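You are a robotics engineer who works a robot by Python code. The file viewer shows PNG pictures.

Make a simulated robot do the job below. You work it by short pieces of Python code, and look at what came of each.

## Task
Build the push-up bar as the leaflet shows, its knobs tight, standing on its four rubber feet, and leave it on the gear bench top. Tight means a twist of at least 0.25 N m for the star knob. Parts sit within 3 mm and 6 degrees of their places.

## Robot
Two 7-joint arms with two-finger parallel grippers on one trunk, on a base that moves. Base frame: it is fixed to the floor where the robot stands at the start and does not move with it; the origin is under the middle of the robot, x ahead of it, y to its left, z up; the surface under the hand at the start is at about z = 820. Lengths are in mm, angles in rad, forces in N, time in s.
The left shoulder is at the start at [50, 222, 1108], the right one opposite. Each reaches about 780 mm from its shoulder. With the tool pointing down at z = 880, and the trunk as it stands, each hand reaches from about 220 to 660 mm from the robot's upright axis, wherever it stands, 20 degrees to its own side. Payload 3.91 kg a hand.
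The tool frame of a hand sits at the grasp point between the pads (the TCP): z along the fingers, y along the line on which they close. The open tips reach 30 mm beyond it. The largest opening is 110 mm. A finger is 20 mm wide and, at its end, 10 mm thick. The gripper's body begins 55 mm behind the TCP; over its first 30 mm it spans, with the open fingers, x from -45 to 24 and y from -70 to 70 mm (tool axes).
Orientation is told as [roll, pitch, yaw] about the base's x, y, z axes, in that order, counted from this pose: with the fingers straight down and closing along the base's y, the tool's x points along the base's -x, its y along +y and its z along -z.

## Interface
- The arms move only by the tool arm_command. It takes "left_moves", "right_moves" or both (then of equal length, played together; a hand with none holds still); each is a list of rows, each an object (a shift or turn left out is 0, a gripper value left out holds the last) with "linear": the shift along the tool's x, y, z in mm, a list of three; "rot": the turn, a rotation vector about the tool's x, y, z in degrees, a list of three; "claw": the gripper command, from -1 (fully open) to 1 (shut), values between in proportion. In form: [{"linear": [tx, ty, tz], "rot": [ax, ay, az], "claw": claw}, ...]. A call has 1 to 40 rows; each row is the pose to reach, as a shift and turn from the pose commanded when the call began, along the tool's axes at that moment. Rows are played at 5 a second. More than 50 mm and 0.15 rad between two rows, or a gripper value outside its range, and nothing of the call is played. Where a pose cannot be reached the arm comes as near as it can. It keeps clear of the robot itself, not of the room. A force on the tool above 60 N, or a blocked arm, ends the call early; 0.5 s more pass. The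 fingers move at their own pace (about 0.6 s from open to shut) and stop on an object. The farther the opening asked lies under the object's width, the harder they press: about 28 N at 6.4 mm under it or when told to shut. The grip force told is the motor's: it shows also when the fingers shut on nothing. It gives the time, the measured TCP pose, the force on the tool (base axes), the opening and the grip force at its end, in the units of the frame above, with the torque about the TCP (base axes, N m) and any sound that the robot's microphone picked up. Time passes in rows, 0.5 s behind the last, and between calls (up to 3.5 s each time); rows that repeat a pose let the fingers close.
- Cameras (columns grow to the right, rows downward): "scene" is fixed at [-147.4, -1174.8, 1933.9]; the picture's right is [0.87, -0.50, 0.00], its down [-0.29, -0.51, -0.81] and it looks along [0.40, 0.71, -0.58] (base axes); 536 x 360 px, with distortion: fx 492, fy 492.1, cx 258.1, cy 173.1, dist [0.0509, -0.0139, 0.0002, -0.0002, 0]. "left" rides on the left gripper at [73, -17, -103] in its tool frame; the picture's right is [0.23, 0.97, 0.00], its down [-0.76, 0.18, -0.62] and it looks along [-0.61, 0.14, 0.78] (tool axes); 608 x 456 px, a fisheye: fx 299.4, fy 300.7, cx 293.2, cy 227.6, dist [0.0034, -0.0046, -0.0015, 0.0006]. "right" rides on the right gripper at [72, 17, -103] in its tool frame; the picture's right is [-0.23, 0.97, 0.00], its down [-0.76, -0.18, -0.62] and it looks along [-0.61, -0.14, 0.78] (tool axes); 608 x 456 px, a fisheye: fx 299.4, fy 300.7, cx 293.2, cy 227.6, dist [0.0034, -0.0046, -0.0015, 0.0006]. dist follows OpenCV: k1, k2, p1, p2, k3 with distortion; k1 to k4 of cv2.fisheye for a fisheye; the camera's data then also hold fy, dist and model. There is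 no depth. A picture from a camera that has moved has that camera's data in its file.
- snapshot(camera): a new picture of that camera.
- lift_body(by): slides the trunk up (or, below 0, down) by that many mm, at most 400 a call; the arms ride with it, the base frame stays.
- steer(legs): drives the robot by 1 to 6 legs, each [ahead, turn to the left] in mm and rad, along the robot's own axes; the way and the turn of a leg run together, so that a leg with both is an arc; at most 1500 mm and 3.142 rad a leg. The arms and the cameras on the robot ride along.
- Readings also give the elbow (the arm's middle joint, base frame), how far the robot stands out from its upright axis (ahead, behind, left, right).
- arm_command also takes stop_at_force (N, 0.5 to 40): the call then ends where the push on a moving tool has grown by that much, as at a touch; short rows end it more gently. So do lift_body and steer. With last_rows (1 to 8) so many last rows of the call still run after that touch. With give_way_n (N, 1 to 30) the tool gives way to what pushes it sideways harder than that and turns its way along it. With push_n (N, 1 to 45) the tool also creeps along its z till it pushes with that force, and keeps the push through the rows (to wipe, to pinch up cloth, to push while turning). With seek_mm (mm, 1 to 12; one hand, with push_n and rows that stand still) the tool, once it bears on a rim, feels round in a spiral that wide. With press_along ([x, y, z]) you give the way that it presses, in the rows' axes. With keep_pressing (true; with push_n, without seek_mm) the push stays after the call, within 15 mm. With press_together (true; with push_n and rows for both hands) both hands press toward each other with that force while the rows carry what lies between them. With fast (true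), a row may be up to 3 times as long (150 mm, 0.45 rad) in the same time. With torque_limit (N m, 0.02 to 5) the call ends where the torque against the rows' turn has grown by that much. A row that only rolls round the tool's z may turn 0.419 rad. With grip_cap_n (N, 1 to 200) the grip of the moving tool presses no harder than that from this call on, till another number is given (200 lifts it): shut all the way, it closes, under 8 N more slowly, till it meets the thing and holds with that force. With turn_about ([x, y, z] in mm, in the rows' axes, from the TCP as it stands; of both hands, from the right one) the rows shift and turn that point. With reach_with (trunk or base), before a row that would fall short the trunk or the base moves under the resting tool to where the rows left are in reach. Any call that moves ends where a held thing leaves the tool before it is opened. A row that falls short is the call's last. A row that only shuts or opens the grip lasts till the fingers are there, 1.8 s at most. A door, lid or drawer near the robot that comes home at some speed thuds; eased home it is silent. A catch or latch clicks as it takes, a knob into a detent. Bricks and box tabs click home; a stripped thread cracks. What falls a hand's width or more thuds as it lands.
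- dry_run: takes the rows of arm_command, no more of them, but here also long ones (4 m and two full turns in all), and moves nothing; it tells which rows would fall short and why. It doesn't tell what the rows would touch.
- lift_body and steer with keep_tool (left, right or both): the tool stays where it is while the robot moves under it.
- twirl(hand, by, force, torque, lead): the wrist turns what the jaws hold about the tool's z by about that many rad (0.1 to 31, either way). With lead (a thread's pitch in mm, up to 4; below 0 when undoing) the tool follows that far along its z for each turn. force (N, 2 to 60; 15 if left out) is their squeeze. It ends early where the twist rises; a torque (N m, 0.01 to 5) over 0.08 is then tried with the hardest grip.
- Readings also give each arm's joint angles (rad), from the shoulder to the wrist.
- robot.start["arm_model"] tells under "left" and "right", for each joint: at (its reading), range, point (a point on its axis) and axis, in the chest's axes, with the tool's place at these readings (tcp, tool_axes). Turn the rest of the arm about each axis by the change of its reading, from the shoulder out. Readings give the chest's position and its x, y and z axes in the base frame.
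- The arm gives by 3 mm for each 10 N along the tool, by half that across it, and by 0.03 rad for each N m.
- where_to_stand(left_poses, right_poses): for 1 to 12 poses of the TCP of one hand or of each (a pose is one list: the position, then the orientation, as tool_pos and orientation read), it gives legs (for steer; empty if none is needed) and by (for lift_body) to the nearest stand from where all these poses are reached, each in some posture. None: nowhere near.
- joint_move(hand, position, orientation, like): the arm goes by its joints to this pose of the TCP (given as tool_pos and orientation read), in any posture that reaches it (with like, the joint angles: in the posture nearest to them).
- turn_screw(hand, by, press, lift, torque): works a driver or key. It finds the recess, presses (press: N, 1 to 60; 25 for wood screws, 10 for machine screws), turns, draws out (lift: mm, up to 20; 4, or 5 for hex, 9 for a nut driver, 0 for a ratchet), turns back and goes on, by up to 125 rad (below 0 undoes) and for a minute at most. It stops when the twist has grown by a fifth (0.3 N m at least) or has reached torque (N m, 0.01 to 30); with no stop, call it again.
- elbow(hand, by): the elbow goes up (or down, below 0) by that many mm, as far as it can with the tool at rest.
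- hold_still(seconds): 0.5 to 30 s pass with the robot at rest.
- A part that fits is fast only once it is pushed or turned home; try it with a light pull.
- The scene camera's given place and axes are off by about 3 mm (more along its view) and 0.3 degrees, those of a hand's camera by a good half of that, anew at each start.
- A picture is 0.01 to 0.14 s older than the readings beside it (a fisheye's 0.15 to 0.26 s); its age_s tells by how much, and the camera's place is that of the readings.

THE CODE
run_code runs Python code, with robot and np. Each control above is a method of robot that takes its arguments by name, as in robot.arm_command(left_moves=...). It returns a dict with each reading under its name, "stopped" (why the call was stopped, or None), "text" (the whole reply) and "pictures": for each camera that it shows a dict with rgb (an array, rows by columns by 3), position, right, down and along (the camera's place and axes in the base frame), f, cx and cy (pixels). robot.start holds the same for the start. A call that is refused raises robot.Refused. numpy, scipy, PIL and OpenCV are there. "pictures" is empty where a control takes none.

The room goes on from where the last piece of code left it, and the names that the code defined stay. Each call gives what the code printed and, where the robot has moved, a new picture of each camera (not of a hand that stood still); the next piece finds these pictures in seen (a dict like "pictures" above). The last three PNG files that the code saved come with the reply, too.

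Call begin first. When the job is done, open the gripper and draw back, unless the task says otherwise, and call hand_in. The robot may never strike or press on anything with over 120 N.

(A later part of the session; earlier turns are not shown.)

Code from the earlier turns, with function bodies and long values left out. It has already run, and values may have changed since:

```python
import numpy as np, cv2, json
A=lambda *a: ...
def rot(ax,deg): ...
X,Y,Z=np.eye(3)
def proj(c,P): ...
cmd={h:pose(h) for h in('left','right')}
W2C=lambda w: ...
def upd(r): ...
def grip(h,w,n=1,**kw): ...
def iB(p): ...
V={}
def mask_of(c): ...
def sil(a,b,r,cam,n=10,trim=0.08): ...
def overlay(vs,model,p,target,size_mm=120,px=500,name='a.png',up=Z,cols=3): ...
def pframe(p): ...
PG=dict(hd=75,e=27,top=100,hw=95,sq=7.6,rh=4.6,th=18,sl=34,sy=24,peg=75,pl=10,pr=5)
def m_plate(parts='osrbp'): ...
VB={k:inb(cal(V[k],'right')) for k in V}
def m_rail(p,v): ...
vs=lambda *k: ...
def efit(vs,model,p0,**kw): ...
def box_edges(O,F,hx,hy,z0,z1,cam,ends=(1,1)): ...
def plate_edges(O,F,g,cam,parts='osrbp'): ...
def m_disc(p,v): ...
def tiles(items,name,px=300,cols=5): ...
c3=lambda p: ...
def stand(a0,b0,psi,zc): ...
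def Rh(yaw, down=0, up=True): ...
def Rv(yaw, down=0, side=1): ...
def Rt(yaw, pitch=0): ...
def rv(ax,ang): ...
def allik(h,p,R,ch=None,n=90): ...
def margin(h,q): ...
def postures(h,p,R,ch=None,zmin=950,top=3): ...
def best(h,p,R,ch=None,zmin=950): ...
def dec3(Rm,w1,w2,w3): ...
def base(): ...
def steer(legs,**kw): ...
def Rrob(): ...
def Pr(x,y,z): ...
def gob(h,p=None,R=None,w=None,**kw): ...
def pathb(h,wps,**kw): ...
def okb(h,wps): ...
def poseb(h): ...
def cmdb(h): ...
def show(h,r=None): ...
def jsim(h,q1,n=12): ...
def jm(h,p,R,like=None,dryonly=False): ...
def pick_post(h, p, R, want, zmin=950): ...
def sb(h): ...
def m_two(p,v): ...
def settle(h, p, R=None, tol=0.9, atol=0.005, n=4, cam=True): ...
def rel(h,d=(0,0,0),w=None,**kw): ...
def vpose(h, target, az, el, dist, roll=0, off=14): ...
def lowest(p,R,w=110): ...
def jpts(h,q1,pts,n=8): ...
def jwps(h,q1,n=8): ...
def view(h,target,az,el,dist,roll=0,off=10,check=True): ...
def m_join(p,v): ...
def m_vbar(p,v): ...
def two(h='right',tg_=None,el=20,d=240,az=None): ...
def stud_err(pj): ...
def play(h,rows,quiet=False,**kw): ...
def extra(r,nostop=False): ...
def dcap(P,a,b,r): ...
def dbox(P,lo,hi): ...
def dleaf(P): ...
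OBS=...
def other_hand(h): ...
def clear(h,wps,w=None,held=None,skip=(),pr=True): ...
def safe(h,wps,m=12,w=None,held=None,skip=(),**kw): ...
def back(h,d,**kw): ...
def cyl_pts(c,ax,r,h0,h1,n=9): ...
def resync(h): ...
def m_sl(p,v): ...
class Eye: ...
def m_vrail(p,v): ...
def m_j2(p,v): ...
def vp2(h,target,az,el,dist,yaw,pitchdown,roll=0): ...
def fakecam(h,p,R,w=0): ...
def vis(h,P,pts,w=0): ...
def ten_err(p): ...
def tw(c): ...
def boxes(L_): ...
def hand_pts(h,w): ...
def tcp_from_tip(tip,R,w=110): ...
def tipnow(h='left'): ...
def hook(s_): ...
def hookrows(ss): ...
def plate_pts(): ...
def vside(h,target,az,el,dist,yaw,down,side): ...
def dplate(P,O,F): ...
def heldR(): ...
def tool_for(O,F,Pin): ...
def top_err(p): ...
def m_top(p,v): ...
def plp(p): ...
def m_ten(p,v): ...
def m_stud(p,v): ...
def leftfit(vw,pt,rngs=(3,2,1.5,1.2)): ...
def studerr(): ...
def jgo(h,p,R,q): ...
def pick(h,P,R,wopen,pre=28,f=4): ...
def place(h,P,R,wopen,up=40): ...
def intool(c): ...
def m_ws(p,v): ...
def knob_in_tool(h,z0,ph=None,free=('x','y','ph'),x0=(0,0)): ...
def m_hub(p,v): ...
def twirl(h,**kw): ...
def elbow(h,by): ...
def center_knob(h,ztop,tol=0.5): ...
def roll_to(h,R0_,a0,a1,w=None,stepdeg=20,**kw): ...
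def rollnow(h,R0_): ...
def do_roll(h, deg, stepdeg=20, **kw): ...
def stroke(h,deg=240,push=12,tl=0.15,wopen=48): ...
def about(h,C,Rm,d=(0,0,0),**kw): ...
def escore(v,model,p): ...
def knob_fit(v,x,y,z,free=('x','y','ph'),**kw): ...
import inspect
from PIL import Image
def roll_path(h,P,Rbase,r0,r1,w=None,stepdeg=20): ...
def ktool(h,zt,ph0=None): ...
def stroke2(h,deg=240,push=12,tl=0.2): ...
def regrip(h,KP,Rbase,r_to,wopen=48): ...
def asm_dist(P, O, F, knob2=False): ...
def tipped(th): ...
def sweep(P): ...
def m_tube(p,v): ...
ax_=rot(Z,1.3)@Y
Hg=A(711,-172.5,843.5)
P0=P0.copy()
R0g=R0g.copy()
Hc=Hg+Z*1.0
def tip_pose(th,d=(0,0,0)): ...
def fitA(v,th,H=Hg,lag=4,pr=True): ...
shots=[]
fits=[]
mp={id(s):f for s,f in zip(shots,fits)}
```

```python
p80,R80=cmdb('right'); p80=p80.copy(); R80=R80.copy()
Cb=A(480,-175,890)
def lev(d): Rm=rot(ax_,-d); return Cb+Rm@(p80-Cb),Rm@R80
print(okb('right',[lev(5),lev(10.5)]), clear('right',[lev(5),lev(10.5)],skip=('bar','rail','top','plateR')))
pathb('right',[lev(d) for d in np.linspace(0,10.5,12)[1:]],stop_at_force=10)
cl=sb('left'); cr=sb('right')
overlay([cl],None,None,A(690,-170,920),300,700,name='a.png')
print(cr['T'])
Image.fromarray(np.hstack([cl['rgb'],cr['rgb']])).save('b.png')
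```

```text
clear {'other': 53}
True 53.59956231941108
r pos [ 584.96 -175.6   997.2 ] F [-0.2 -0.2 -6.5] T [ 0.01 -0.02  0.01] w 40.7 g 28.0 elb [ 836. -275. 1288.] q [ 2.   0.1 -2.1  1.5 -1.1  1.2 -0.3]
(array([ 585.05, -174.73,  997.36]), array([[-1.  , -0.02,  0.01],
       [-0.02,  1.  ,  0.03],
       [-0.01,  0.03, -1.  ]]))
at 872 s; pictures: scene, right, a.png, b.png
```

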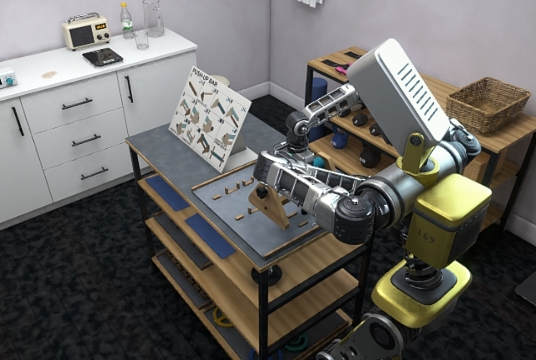

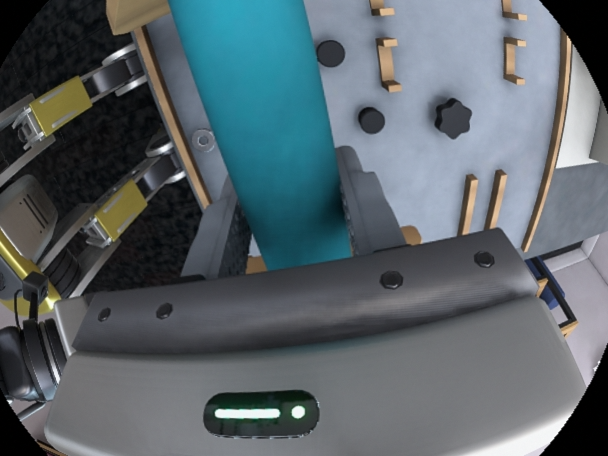

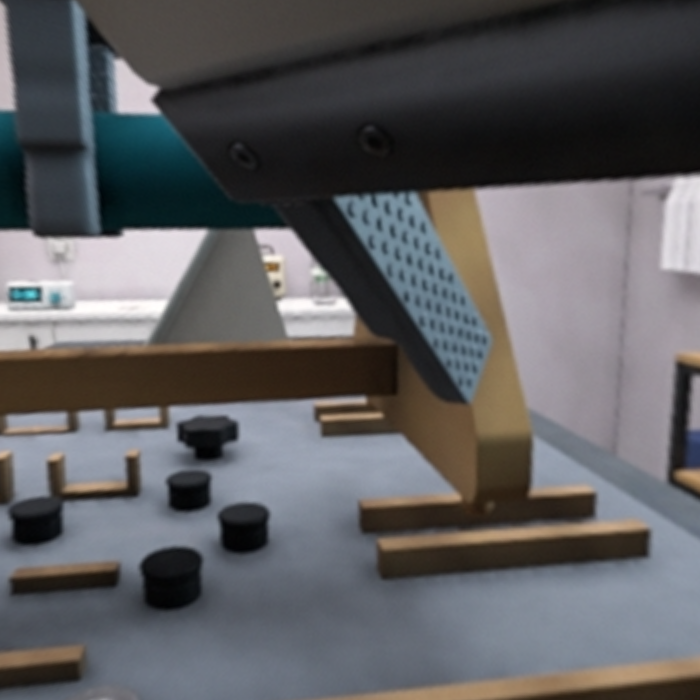

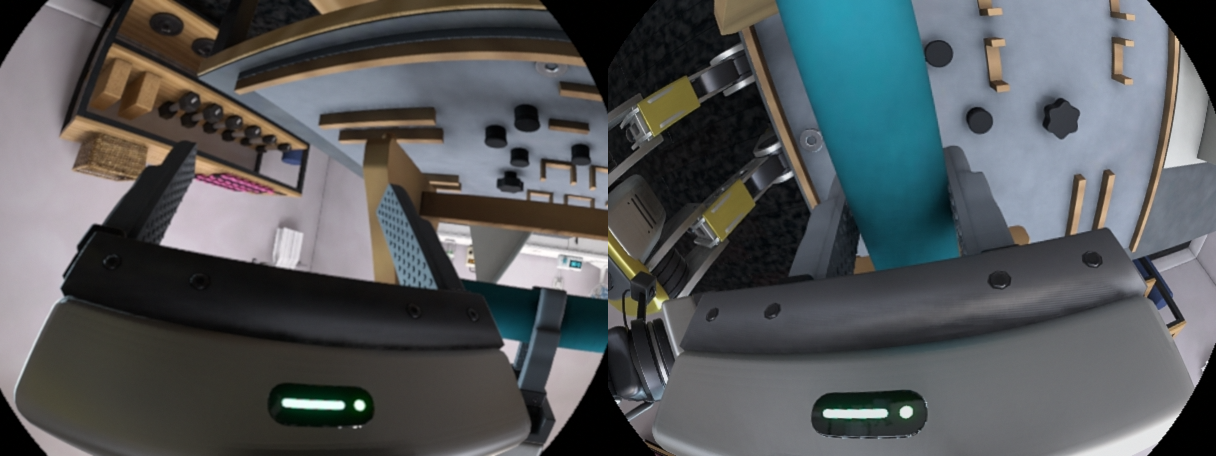

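```python
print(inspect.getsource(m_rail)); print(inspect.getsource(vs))
for k,v in list(globals().items()):
    if isinstance(v,dict) and 'x' in v and 'z' in v and isinstance(v['x'],(int,float,np.floating)) and v['x']<470 and v['x']>380: print(k,{a:(round(float(b),1) if np.isscalar(b) else '.') for a,b in v.items()})
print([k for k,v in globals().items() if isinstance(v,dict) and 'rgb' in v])
print(list(V.keys()) if 'V' in globals() and isinstance(V,dict) else None)
```

```text
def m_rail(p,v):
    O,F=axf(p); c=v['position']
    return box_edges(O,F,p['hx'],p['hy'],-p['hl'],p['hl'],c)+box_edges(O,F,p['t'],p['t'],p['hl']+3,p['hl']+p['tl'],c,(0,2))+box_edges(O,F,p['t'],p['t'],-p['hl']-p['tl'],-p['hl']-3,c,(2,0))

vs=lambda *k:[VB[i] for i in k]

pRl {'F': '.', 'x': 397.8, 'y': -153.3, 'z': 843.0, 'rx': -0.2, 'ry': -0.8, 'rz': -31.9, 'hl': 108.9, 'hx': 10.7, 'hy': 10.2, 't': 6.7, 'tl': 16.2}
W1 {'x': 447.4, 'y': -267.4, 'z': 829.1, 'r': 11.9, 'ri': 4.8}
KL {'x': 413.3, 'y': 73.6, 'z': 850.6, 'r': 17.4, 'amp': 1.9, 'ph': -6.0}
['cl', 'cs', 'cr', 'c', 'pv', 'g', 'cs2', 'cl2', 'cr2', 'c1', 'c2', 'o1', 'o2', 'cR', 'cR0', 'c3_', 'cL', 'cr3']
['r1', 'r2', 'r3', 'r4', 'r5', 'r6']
at 872 s; pictures: none, as the robot has not moved
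```

```python
print(VB.keys())
tg=A(420,-83,833); cand=[]
for k,v in VB.items():
    uv=proj(v,tg[None])[0]; d=tg-v['position']
    if 0<uv[0]<608 and 0<uv[1]<456 and mask_of(v)[int(uv[1]),int(uv[0])]: cand.append((np.linalg.norm(d),k,np.degrees(np.arcsin(-d[2]/np.linalg.norm(d))),np.degrees(np.arctan2(d[1],d[0]))))
cand.sort(); print([(k,int(d),int(e),int(az)) for d,k,e,az in cand])
def m_box(p,v): return box_edges(A(p['x'],p['y'],829),np.eye(3),p['hx'],p['hy'],0,p['h'],v['position'])
vv=[VB[k] for _,k,_,_ in cand[:6]]
overlay(vv,m_box,dict(x=419,y=-83,hx=21,hy=6,h=7),tg,90,450)
```

```text
dict_keys(['r1', 'r2', 'r3', 'r4', 'r5', 'r6', 'r7', 'r8', 'l2', 'r0', 'l0', 'r10', 'l10'])
[('r1', 268, 74, 73), ('r7', 271, 63, 83), ('l2', 330, 37, -83), ('r0', 348, 72, 11), ('r10', 348, 61, 70), ('l10', 439, 50, -71), ('l0', 478, 44, -83)]
at 872 s; pictures: a.png
```

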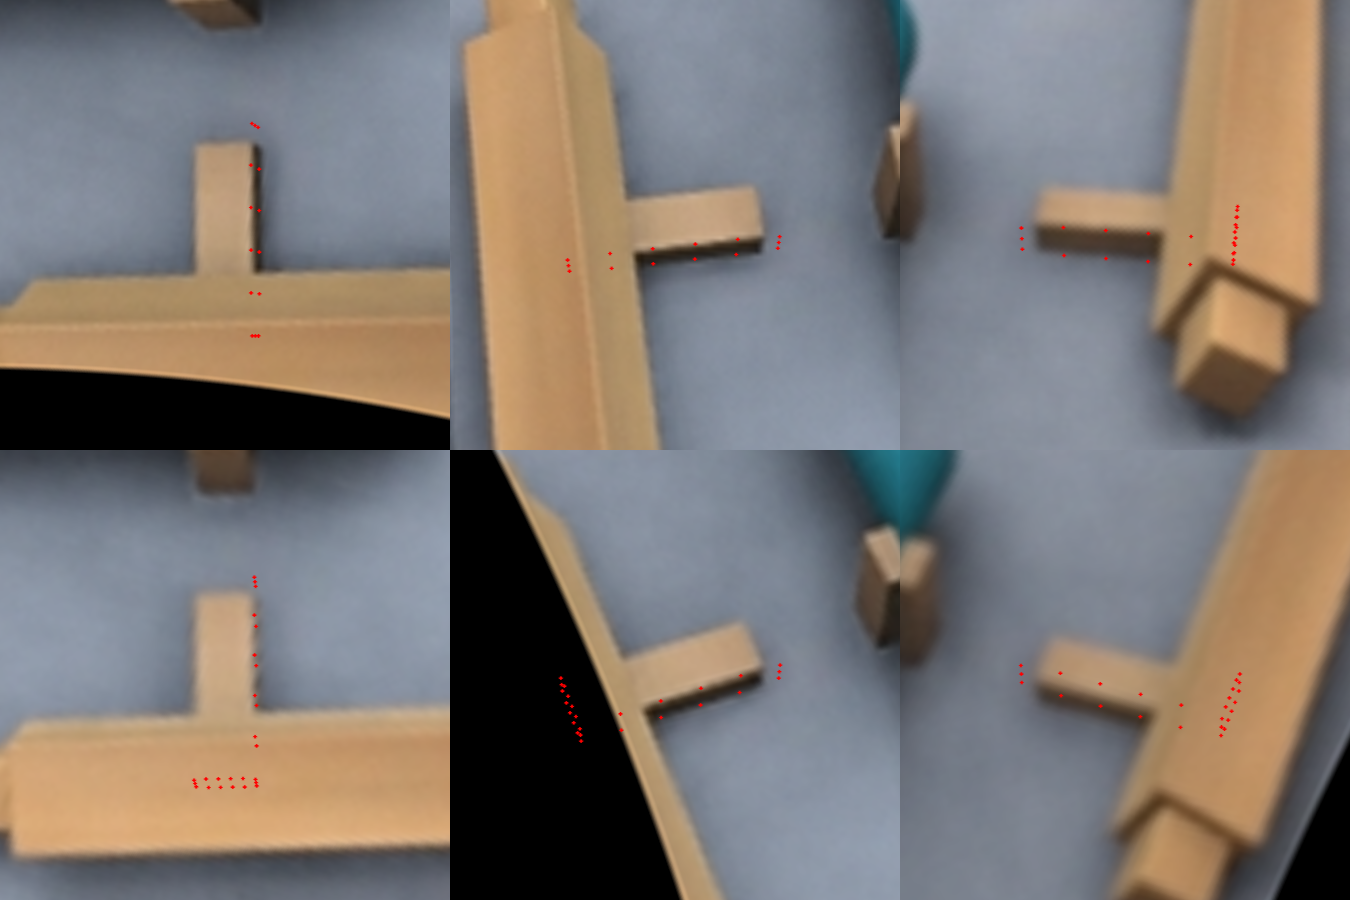

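```python
def m_upl(parts='obp',sgn=1):
    # upright plate; p x,y,z = square hole on the face that looks to -a; lean about b, swing about a
    def f(p,v):
        F=rot(Z,p.get('yaw',0))@rot(X,p.get('sw',0))@rot(Y,-90+p.get('lean',0))
        return plate_edges(A(p['x'],p['y'],p['z']),F,PG,v['position'],parts)
    return f
def m_hr(p,v):
    O=A(p['x'],p['y'],p['z']); F=rot(Z,p.get('yaw',0))@rot(X,p.get('sw',0))@rot(Y,-90+p.get('sl',0))
    return box_edges(O,F,10.5,10.5,5,p.get('L',150),v['position'],(0,0))+sil(O+F@A(76.3,0,p.get('s0',50)),O+F@A(76.3,0,p.get('s1',150)),21,v['position'],10,0.02)
u,_=efit([cl],m_upl(),dict(x=706,y=-172,z=916,yaw=1.3,sw=0,lean=2),free=['x','z','yaw','sw','lean'],rngs=(7,5,3,2,1.5))
rr,_=efit([cl],m_hr,dict(x=706,y=-172,z=916,yaw=1.3,sw=0,sl=0),free=['z','sl'],rngs=(5,3,2,1.5))
overlay([cl],lambda p,v:m_upl()(u,v)+m_hr(rr,v),None,A(660,-170,920),300,800,name='a.png')
```

```text
x=705.81(0.52) z=917.17(0.55) yaw=3.65(0.17) sw=2.02(0.34) lean=-0.58(0.17) | n [31] med 0.11 dv 0.13
z=913.65(0.49) sl=-0.63(0.10) | n [42] med 0.32 dv 0.36
at 872 s; pictures: a.png
```

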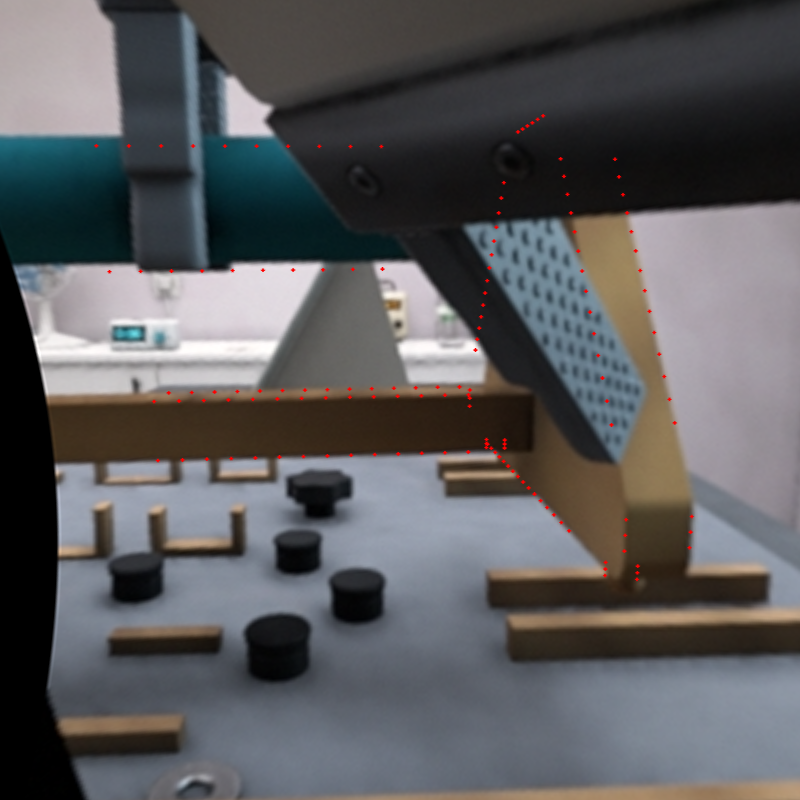

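```python
Rd=rot(Y,-0.4)@Rt(0)
print(np.round(Rd,3), np.round(cmdb('right')[1],3))
for k in ('bar','rail','top','plateR'): OBS.pop(k,None)
OBS['restsR']=boxes([((694,-199,828),(821,-144,843.5))])
safe('right',[(A(544,-137,997),Rd)],m=20,step=8,astep=0.02)
pathb('right',[(A(544,-137,963),Rd)],step=4,stop_at_force=3)
cl=sb('left'); cr=sb('right')
u,_=efit([cl],m_upl(),dict(x=666,y=-135,z=882,yaw=1.3,sw=0,lean=0),free=['x','z','yaw','sw','lean'],rngs=(7,5,3,2,1.5))
overlay([cl],m_upl(),u,A(640,-137,880),260,800,name='a.png')
Image.fromarray(np.hstack([cl['rgb'],cr['rgb']])).save('b.png')
```

```text
[[-1.    0.    0.01]
 [ 0.    1.    0.  ]
 [-0.01  0.   -1.  ]] [[-1.   -0.02  0.01]
 [-0.02  1.    0.02]
 [-0.01  0.02 -1.  ]]
  clear {}
r pos [ 543.36 -135.61  997.9 ] F [-0.1  0.5 -5.4] T [-0.02 -0.03 -0.03] w 40.7 g 27.8 elb [ 787. -272. 1258.] q [ 1.9 -0.1 -2.   1.1 -1.1  1.3 -0.4]
r pos [ 544.93 -136.72  961.5 ] F [-1.   0.2 -6.2] T [-0.01 -0.02 -0.01] w 40.7 g 27.4 elb [ 786. -267. 1237.] q [ 1.8 -0.1 -2.1  1.1 -1.1  1.2 -0.4]
x=669.33(0.47) z=879.14(0.85) yaw=0.61(0.07) sw=-1.73(0.84) lean=-0.67(0.13) | n [54] med 0.15 dv 0.26
at 878 s; pictures: scene, right, a.png, b.png
```

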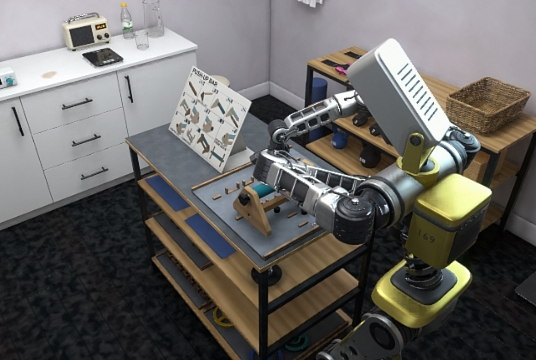

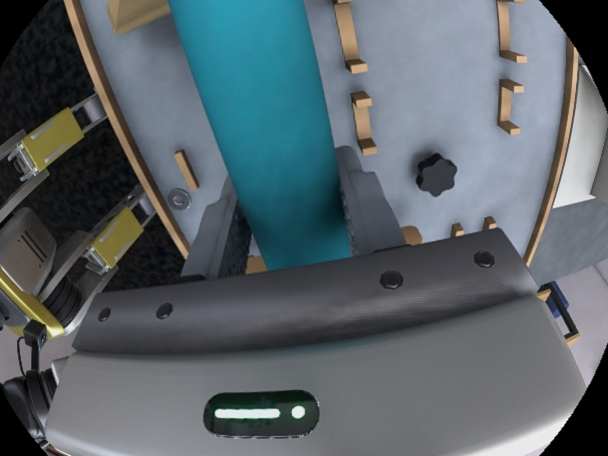

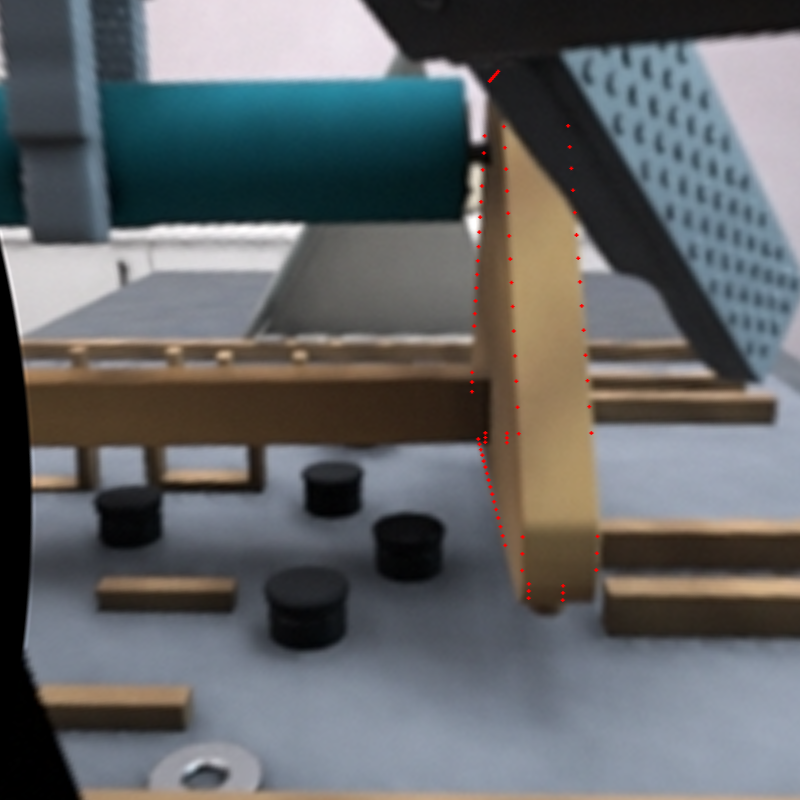

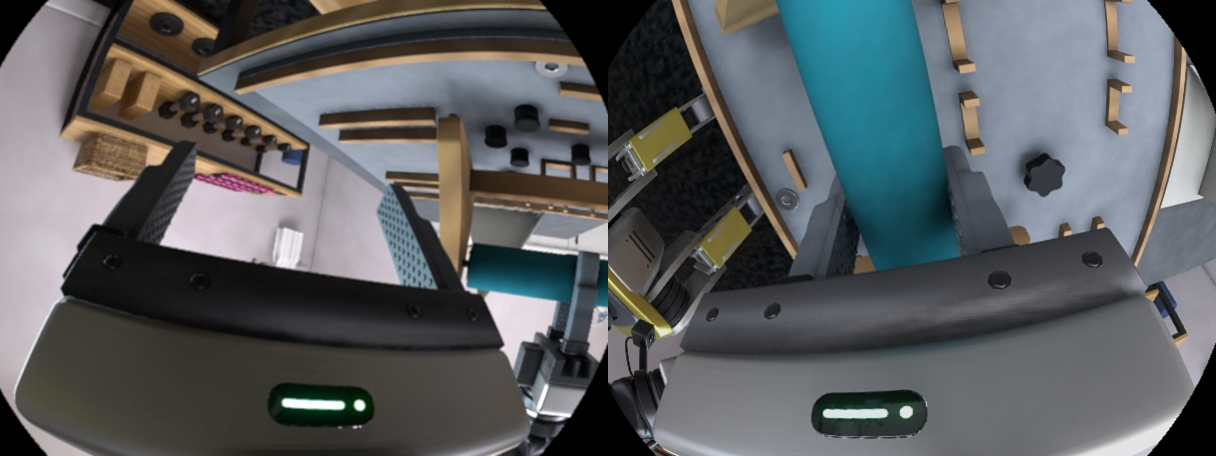

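```python
r=rel('right',(0,0,-17),step=1.0,stop_at_force=4.5)
r=upd(robot.hold_still(seconds=0.8)); show('right')
cl=sb('left')
u,_=efit([cl],m_upl(),dict(x=669,y=-137,z=867,yaw=0.6,sw=0,lean=0),free=['x','z','yaw','sw','lean'],rngs=(5,3,2,1.5))
overlay([cl],m_upl(),u,A(640,-137,880),260,800,name='a.png')
```

```text
[stopped in row 16 (right hand): the force on the tool changed by as much as; 4.3 mm short]
r pos [ 544.58 -137.08  950.3 ] F [ 0.5 -0.5 -4.1] T [-0.03  0.04 -0.04] w 40.7 g 27.8 elb [ 786. -263. 1233.] q [ 1.8 -0.1 -2.1  1.1 -1.1  1.2 -0.4]
r pos [ 544.49 -136.97  950.3 ] F [ 0.6 -0.3 -4.8] T [0.02 0.09 0.01] w 40.7 g 27.8 elb [ 786. -263. 1233.] q [ 1.8 -0.1 -2.1  1.1 -1.1  1.2 -0.4]
x=668.50(0.47) z=867.79(0.97) yaw=0.53(0.07) sw=-1.37(1.02) lean=0.35(0.14) | n [61] med 0.16 dv 0.12
at 883 s; pictures: scene, right, a.png
```

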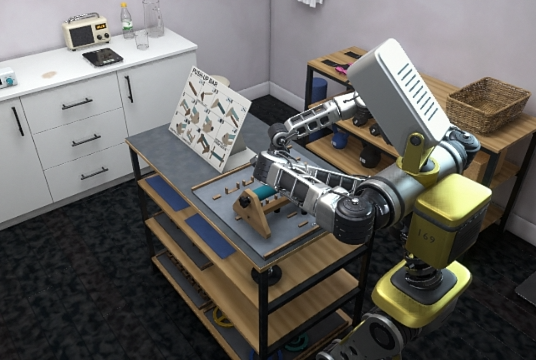

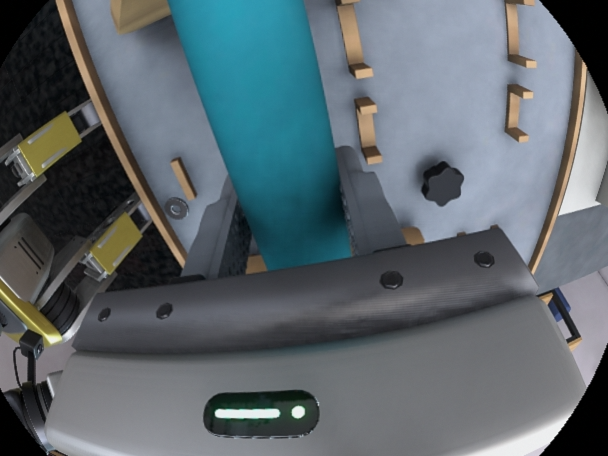

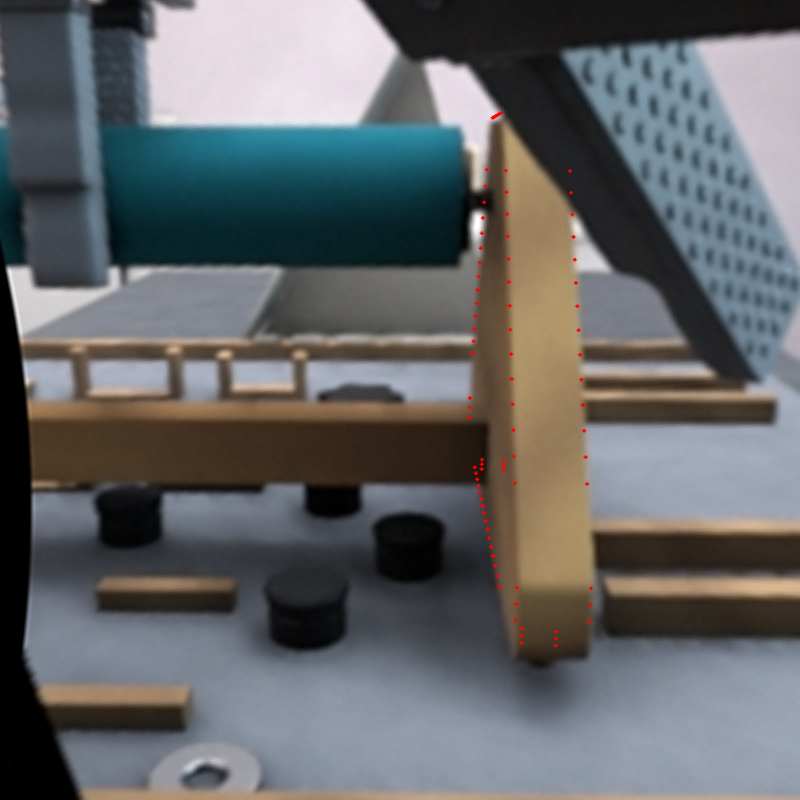

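```python
for i in range(6):
    p,R=cmd['right']; r=play('right',[(p-Z*0.9,R,None)]*4,quiet=True); print(iB(r['right_tool_pos']),iB(r['right_ft_force']),iB(r['right_torque']))
    if r['right_ft_force'][2]>-1.0: break
grip('right',45,quiet=True); grip('right',60,quiet=True)
cl=sb('left')
rel('right',(0,0,60),step=8)
cr=sb('right')
overlay([cl],None,None,A(640,-137,880),260,800,name='a.png')
```

```text
[ 544.77 -137.21  950.3 ] [-0.03 -1.   -2.8 ] [-0.02  0.07  0.03]
[ 544.58 -137.08  950.  ] [ 0.26  0.47 -1.1 ] [-0.01  0.08 -0.06]
[ 546.16 -136.58  948.9 ] [ 0.37 -0.25  0.6 ] [-0.03  0.02 -0.02]
r pos [ 543.51 -137.55 1007.1 ] F [0.7 1.1 0. ] T [0.01 0.01 0.02] w 60.1 g 0.0 elb [ 787. -270. 1261.] q [ 1.9 -0.1 -2.   1.1 -1.1  1.3 -0.4]
at 890 s; pictures: scene, right, a.png
```

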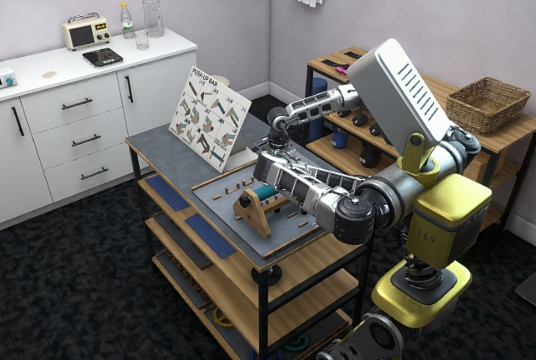

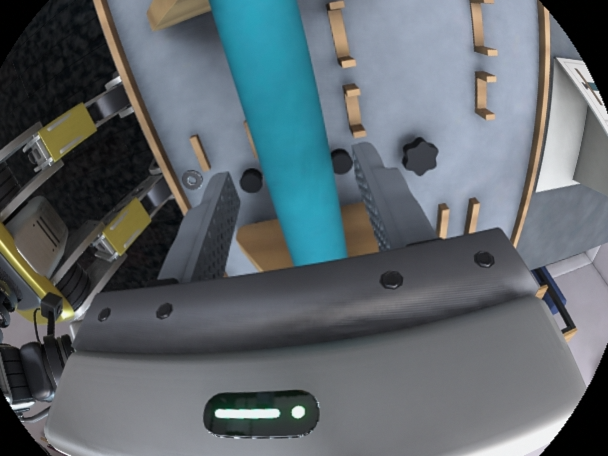

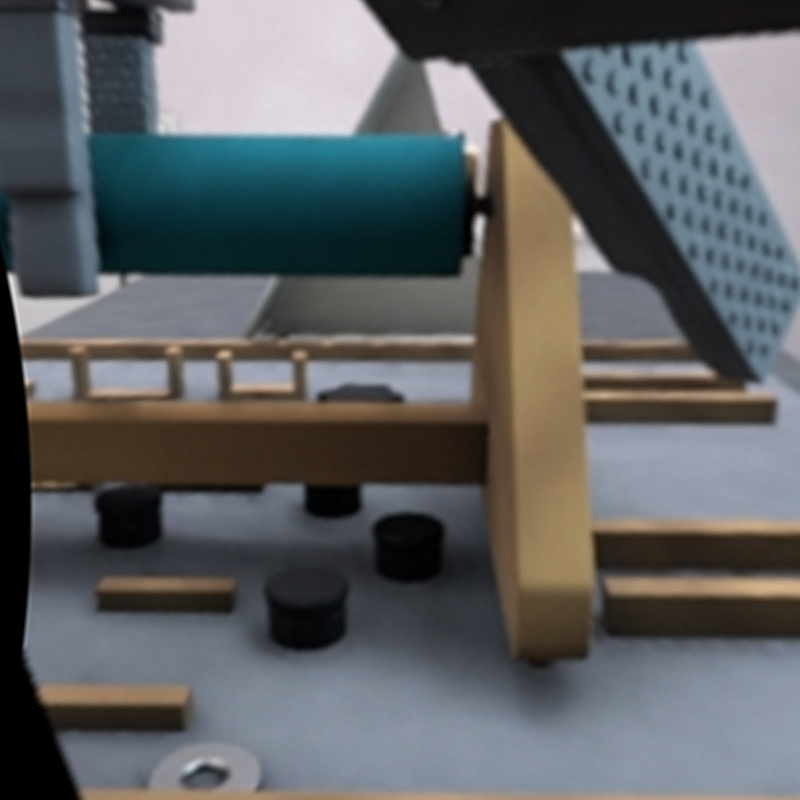

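```python
AS={'O':A(668.5,-137,867),'F':rot(Y,-90),'k2':False}
OBS['asm']=lambda P:asm_dist(P,AS['O'],AS['F'],AS['k2'])
Rp_=Rh(180,40,True); tip=A(712,-137,862); Pq=tip-Rp_[:,2]*30
wps=[(A(600,-137,1040),Rh(180,85,True),W2C(30)),(A(720,-137,1030),Rh(180,60,True)),(A(775,-137,960),Rp_),(Pq,Rp_)]
safe('right',wps,m=8,w=30,astep=0.1)
cl=sb('left'); cr=sb('right')
overlay([cl],None,None,A(680,-137,890),220,700,name='a.png')
```

```text
clear {'bench': 26, 'feet': 57, 'restsR': 10, 'asm': 19}
r pos [ 734.57 -135.44  879.8 ] F [-0.4 -0.   0.4] T [ 0.02  0.01 -0.01] w 30.4 g 0.1 elb [1045. -341. 1123.] q [ 1.3  0.9 -1.8  1.5 -0.8  0.7 -1.4]
at 895 s; pictures: scene, right, a.png
```

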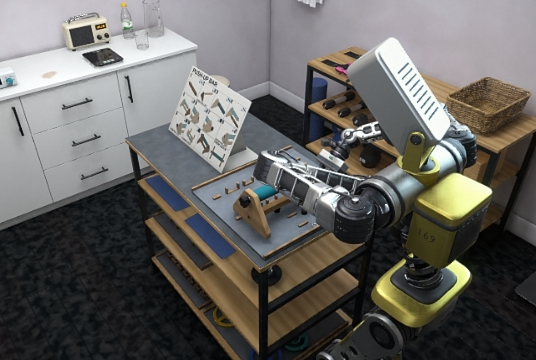

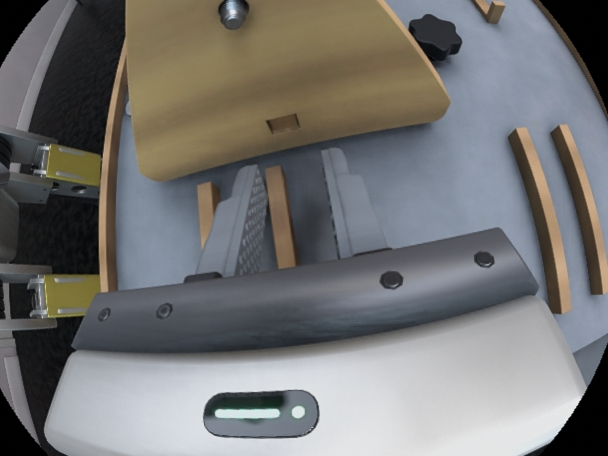

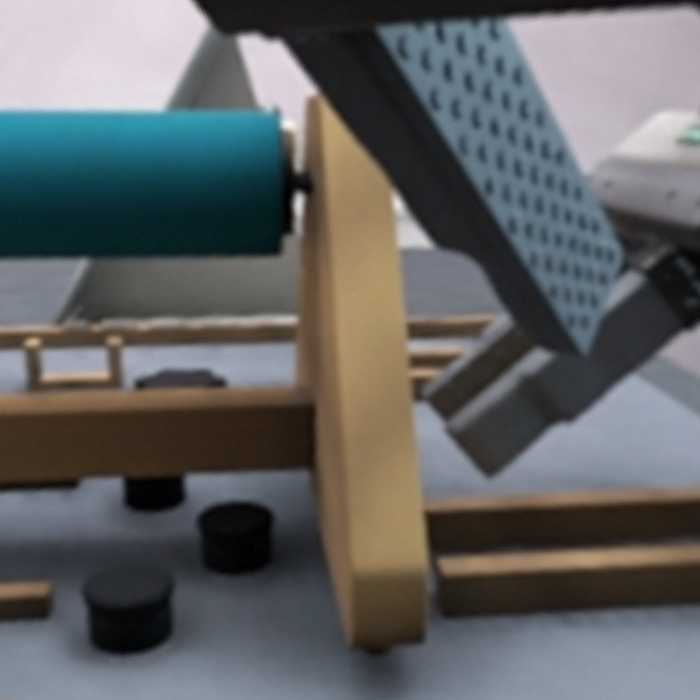

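```python
rel('right',(-17,0,2),step=2,stop_at_force=4)
shots=[sb('left')]
for i in range(3):
    r=rel('right',(-3.5,0,0),step=0.7,stop_at_force=8); shots.append(sb('left'))
    if r['stopped']: break
overlay(shots,None,None,A(665,-137,905),150,400,name='a.png',cols=4)
```

```text
r pos [ 718.9  -136.53  884.3 ] F [-0.2  1.  -0.1] T [-0.01  0.    0.02] w 30.4 g 0.0 elb [1036. -334. 1121.] q [ 1.3  0.8 -1.8  1.5 -0.8  0.7 -1.4]
r pos [ 715.95 -136.75  883.6 ] F [0.2 0.4 0.6] T [-0.04  0.02 -0.02] w 30.4 g 0.0 elb [1040. -334. 1121.] q [ 1.3  0.8 -1.8  1.5 -0.8  0.7 -1.4]
r pos [ 712.87 -137.96  883.  ] F [ 2.7 -0.2  1.3] T [ 0.04 -0.01 -0.03] w 30.4 g 0.0 elb [1034. -332. 1117.] q [ 1.3  0.8 -1.8  1.5 -0.8  0.7 -1.4]
r pos [ 708.97 -136.95  883.2 ] F [1.8 0.6 0.5] T [-0.02 -0.02  0.01] w 30.4 g 0.1 elb [1038. -334. 1123.] q [ 1.3  0.8 -1.8  1.5 -0.8  0.7 -1.4]
at 903 s; pictures: scene, right, a.png
```

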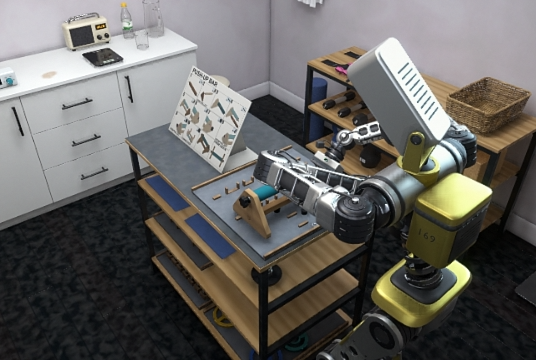

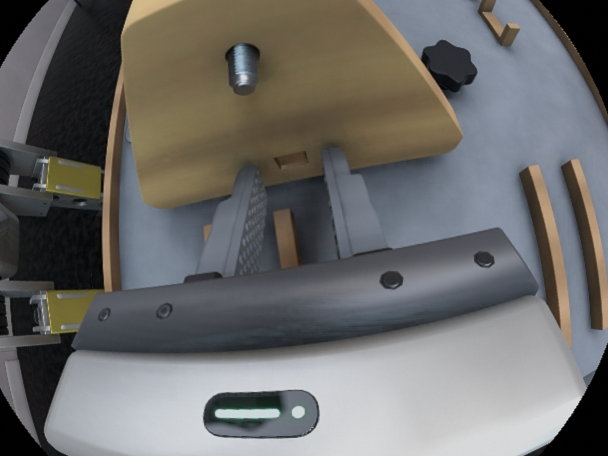

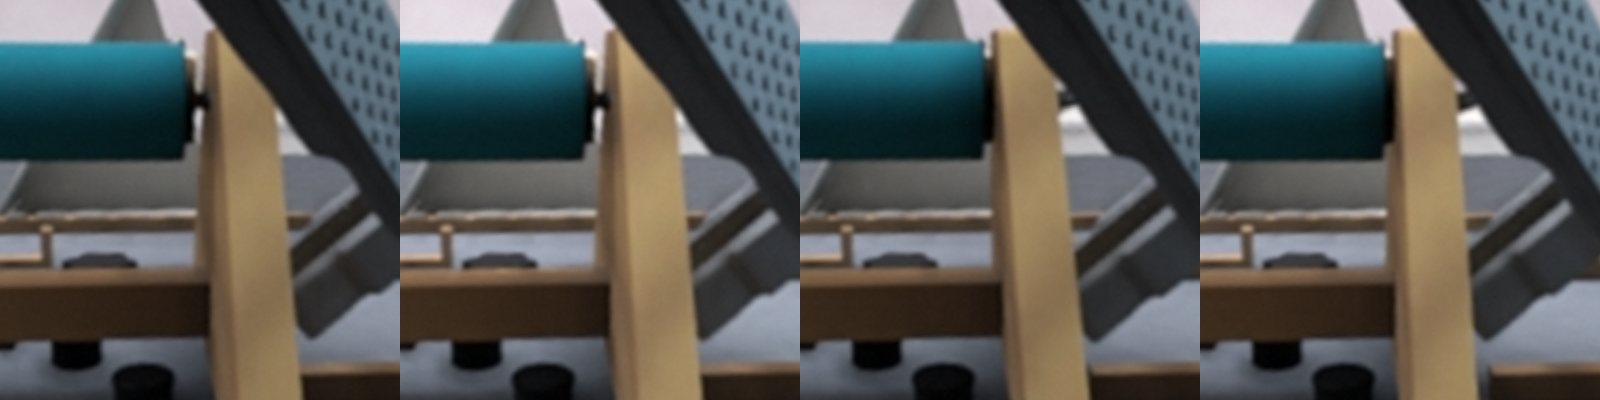

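```python
shots=[shots[-1]]
for i in range(3):
    r=rel('right',(-1.5,0,0),step=0.4,stop_at_force=8); shots.append(sb('left'))
    u,_=efit([shots[-1]],m_upl(),dict(x=662,y=-137,z=867,yaw=0.6,sw=0,lean=0),free=['x','yaw','lean'],rngs=(4,3,2,1.5))
    if r['stopped'] or iB(r['right_ft_force'])[0]>4: break
overlay(shots,None,None,A(665,-137,905),150,400,name='a.png',cols=4)
```

```text
r pos [ 707.93 -138.73  883.6 ] F [2.9 1.1 0.5] T [ 0.04 -0.03 -0.02] w 30.4 g 0.1 elb [1035. -331. 1122.] q [ 1.3  0.8 -1.8  1.5 -0.8  0.7 -1.4]
x=661.43(0.46) yaw=0.06(0.07) lean=0.66(0.11) | n [54] med 0.24 dv 0.25
r pos [ 706.46 -136.83  883.6 ] F [ 1.6 -1.   0.2] T [-0.02  0.    0.  ] w 30.4 g 0.1 elb [1034. -330. 1124.] q [ 1.3  0.8 -1.8  1.5 -0.8  0.7 -1.4]
x=659.94(0.46) yaw=-0.00(0.07) lean=0.67(0.11) | n [59] med 0.22 dv 0.49
r pos [ 705.43 -137.    883.6 ] F [ 4.2 -0.1  1.8] T [-0.08  0.03  0.04] w 30.4 g 0.1 elb [1033. -328. 1118.] q [ 1.3  0.8 -1.8  1.5 -0.8  0.7 -1.4]
x=662.45(0.46) yaw=-2.33(0.07) lean=-1.96(0.09) | n [70] med 0.33 dv 0.32
at 908 s; pictures: scene, right, a.png
```

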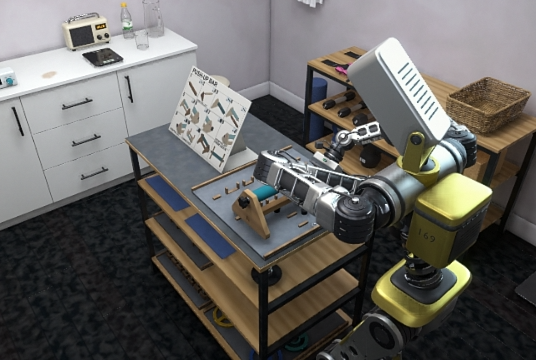

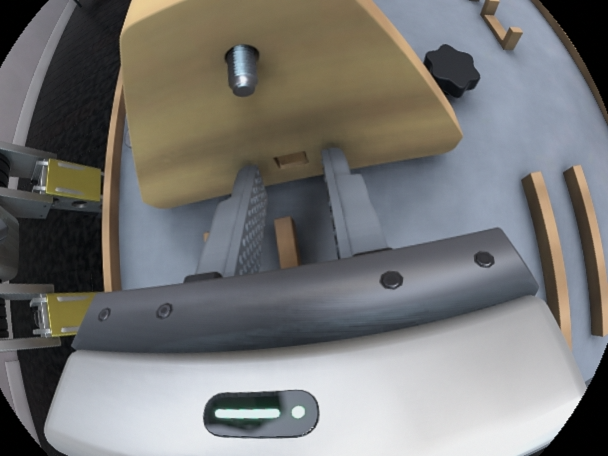

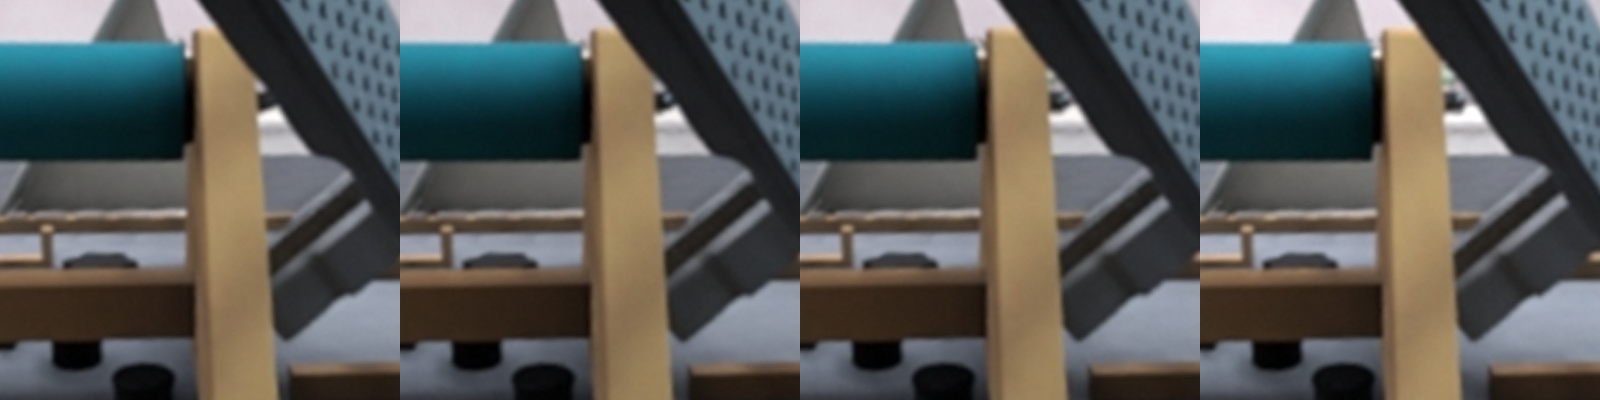

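```python
rel('right',(25,0,5),step=5,quiet=True)
cr=sb('right'); cl=sb('left')
def m_upA(p,v,parts='osbp'):
    F=rot(Z,p.get('yaw',0))@rot(X,p.get('sw',0))@rot(Y,-90+p.get('lean',0)); O=A(p['x'],p['y'],p['z'])
    return plate_edges(O,F,PG,v['position'],parts)
u,_=efit([cl,cr],m_upA,dict(x=658.5,y=-137,z=867,yaw=0,sw=0,lean=0),free=['x','y','z','yaw','sw','lean'],rngs=(3,2,1.5))
overlay([cl,cr],m_upA,u,A(670,-137,900),240,700,name='a.png')
AS['O']=A(u['x'],u['y'],u['z'])
safe('right',[(A(800,-137,960),Rp_),(A(820,-137,1020),Rp_)],m=8)
pL=A(470,-230,1130); RL=Rt(100)
q=pick_post('left',pL,RL,[2.0,None,None,None,2.0,-1.6,1.2])
w=jwps('left',q); jpts('left',q,[(0,0,30),(90,-17,-110)]); c_=clear('left',w)
```

```text
x=657.63(0.32) y=-136.47(0.43) z=866.31(0.33) yaw=-0.00(0.05) sw=0.02(0.08) lean=0.82(0.10) | n [79, 72] med 0.21 dv 0.59
  clear {'bench': 41, 'feet': 66, 'restsR': 25, 'asm': 31}
r pos [ 821.22 -136.   1020.  ] F [-0.1  0.5 -0.5] T [-0.   -0.01  0.03] w 30.4 g 0.0 elb [1096. -394. 1174.] q [ 1.6  1.1 -1.7  1.6 -0.7  1.1 -1.3]
  post [ 2.2   0.63 -1.86  1.84  2.08 -1.54  1.24] m 0.46 elb [ 227. -386. 1319.]
   [ 723. -336.  950.] [ 739. -320.  930.] [ 634. -449.  951.] elb [ 393. -285. 1160.]
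   [ 673. -279.  948.] [ 682. -261.  926.] [ 610. -407.  966.] elb [ 367. -286. 1188.]
   [ 620. -238.  959.] [ 623. -220.  935.] [ 587. -373.  991.] elb [ 342. -293. 1216.]
   [ 571. -213.  980.] [ 568. -197.  955.] [ 566. -349. 1026.] elb [ 317. -304. 1242.]
   [ 530. -203. 1009.] [ 524. -191.  982.] [ 549. -331. 1069.] elb [ 293. -319. 1266.]
   [ 499. -204. 1043.] [ 493. -196. 1015.] [ 535. -320. 1120.] elb [ 270. -338. 1287.]
   [ 480. -214. 1083.] [ 476. -211. 1054.] [ 520. -315. 1177.] elb [ 248. -361. 1305.]
   [ 470. -230. 1130.] [ 470. -230. 1100.] [ 502. -316. 1240.] elb [ 227. -386. 1319.]
  clear {'asm': 26}
at 912 s; pictures: scene, right, a.png
```

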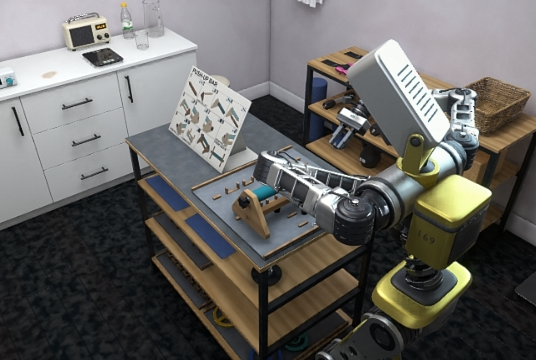

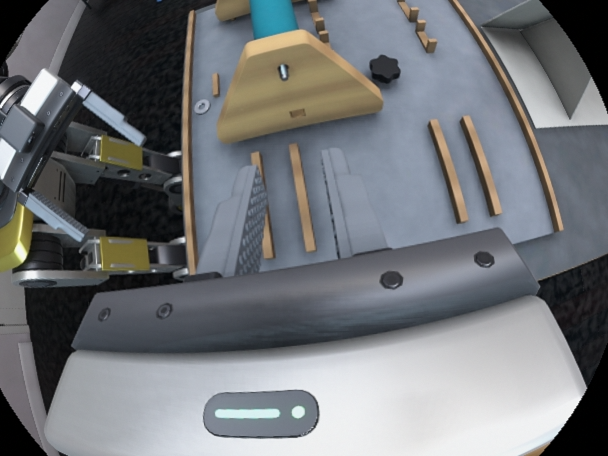

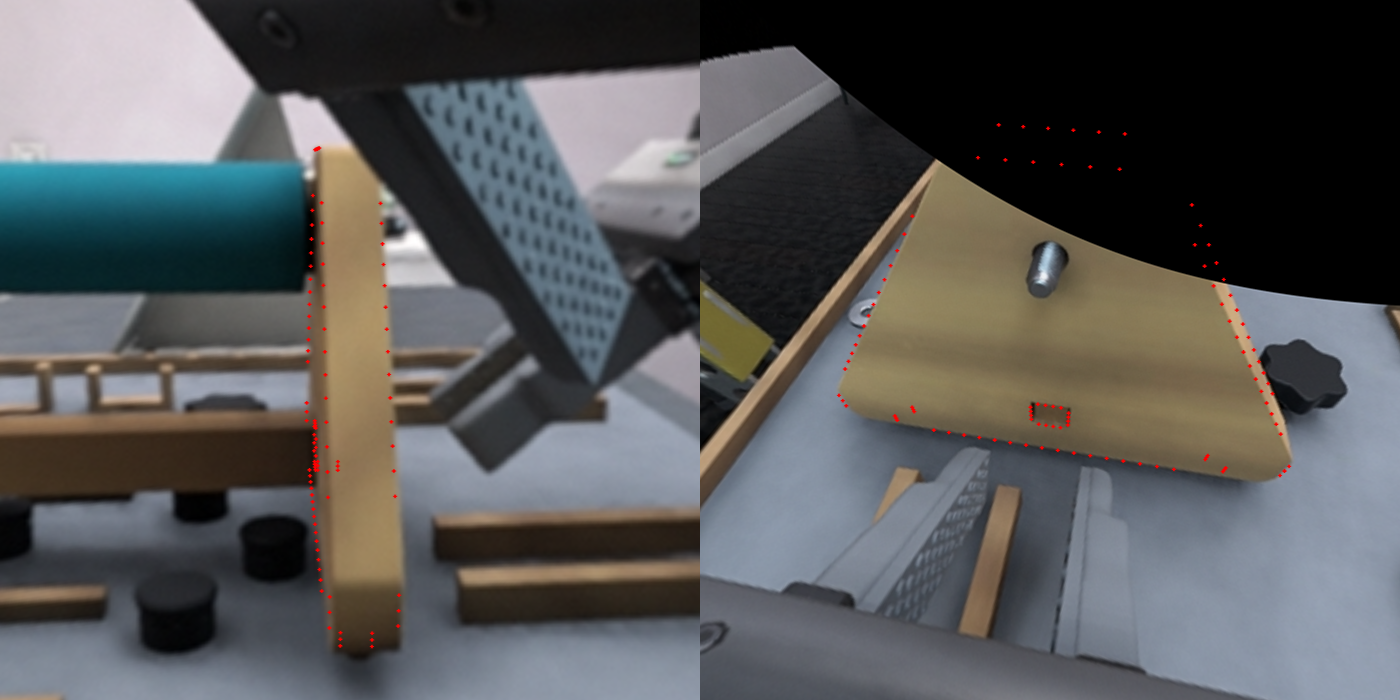

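```python
grip('left',40,quiet=True)
w_=[(p+Z*min(15*(i+1),40,10*(7-i)),R) for i,(p,R) in enumerate(w)]
safe('left',w_,m=25,astep=0.1)
cl=sb('left')
W2_,_=efit([cl],m_disc,dict(x=601,y=-264,z=831,r=11.8,ri=4.7),free=['x','y'],rngs=(4,3,2,1.5))
overlay([cl],m_disc,W2_,A(601,-264,831),100,500)
safe('left',[(A(360,-230,1130),RL)],m=25)
for yaw in (90,270,80,100):
    P=A(601,-264,859.3); print(yaw,best('right',P,Rt(yaw),zmin=900), {k:int(f(P+hand_pts('right',32)@Rt(yaw).T).min()) for k,f in OBS.items()})
```

```text
clear {'asm': 53}
l pos [ 472.77 -228.8  1131.6 ] F [-0.1  0.2  0.6] T [0.   0.01 0.02] w 39.9 g 0.1 elb [ 221. -364. 1273.] q [ 2.   0.7 -1.6  1.8  1.9 -1.7  1.3]
x=600.80(0.49) y=-262.45(0.48) | n [30] med 0.12 dv 0.05
  clear {}
l pos [ 358.75 -231.64 1130.7 ] F [ 0.  -0.5 -0.4] T [-0.03  0.06  0.  ] w 39.9 g 0.0 elb [ 158. -423. 1246.] q [ 2.   1.  -1.6  1.9  1.9 -1.8  1.1]
90 [m0.65 q1 1.4 q5 -1.8 q6 1.3 q7 -1.5 ez1123] [m0.65 q1 1.4 q5 1.3 q6 -1.3 q7 1.6 ez1123] {'bench': 1, 'leaf': 392, 'rim': 7, 'cradles': 141, 'feet': 45, 'knobL': 187, 'railsL': 239, 'restsR': 77, 'asm': 19}
270 [m0.65 q1 1.4 q5 -1.8 q6 1.3 q7 1.6 ez1123] [m0.65 q1 1.4 q5 1.3 q6 -1.3 q7 -1.5 ez1123] {'bench': 1, 'leaf': 339, 'rim': 7, 'cradles': 120, 'feet': 45, 'knobL': 154, 'railsL': 209, 'restsR': 84, 'asm': 6}
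80 [m0.65 q1 1.4 q5 -1.8 q6 1.3 q7 -1.3 ez1123] [m0.65 q1 1.4 q5 1.3 q6 -1.3 q7 1.8 ez1123] {'bench': 1, 'leaf': 384, 'rim': 2, 'cradles': 132, 'feet': 44, 'knobL': 184, 'railsL': 250, 'restsR': 79, 'asm': 27}
100 [m0.65 q1 1.4 q5 -1.8 q6 1.3 q7 -1.7 ez1123] [m0.65 q1 1.4 q5 1.3 q6 -1.3 q7 1.5 ez1123] {'bench': 1, 'leaf': 384, 'rim': 2, 'cradles': 143, 'feet': 40, 'knobL': 178, 'railsL': 229, 'restsR': 78, 'asm': 10}
at 919 s; pictures: scene, left, a.png
```

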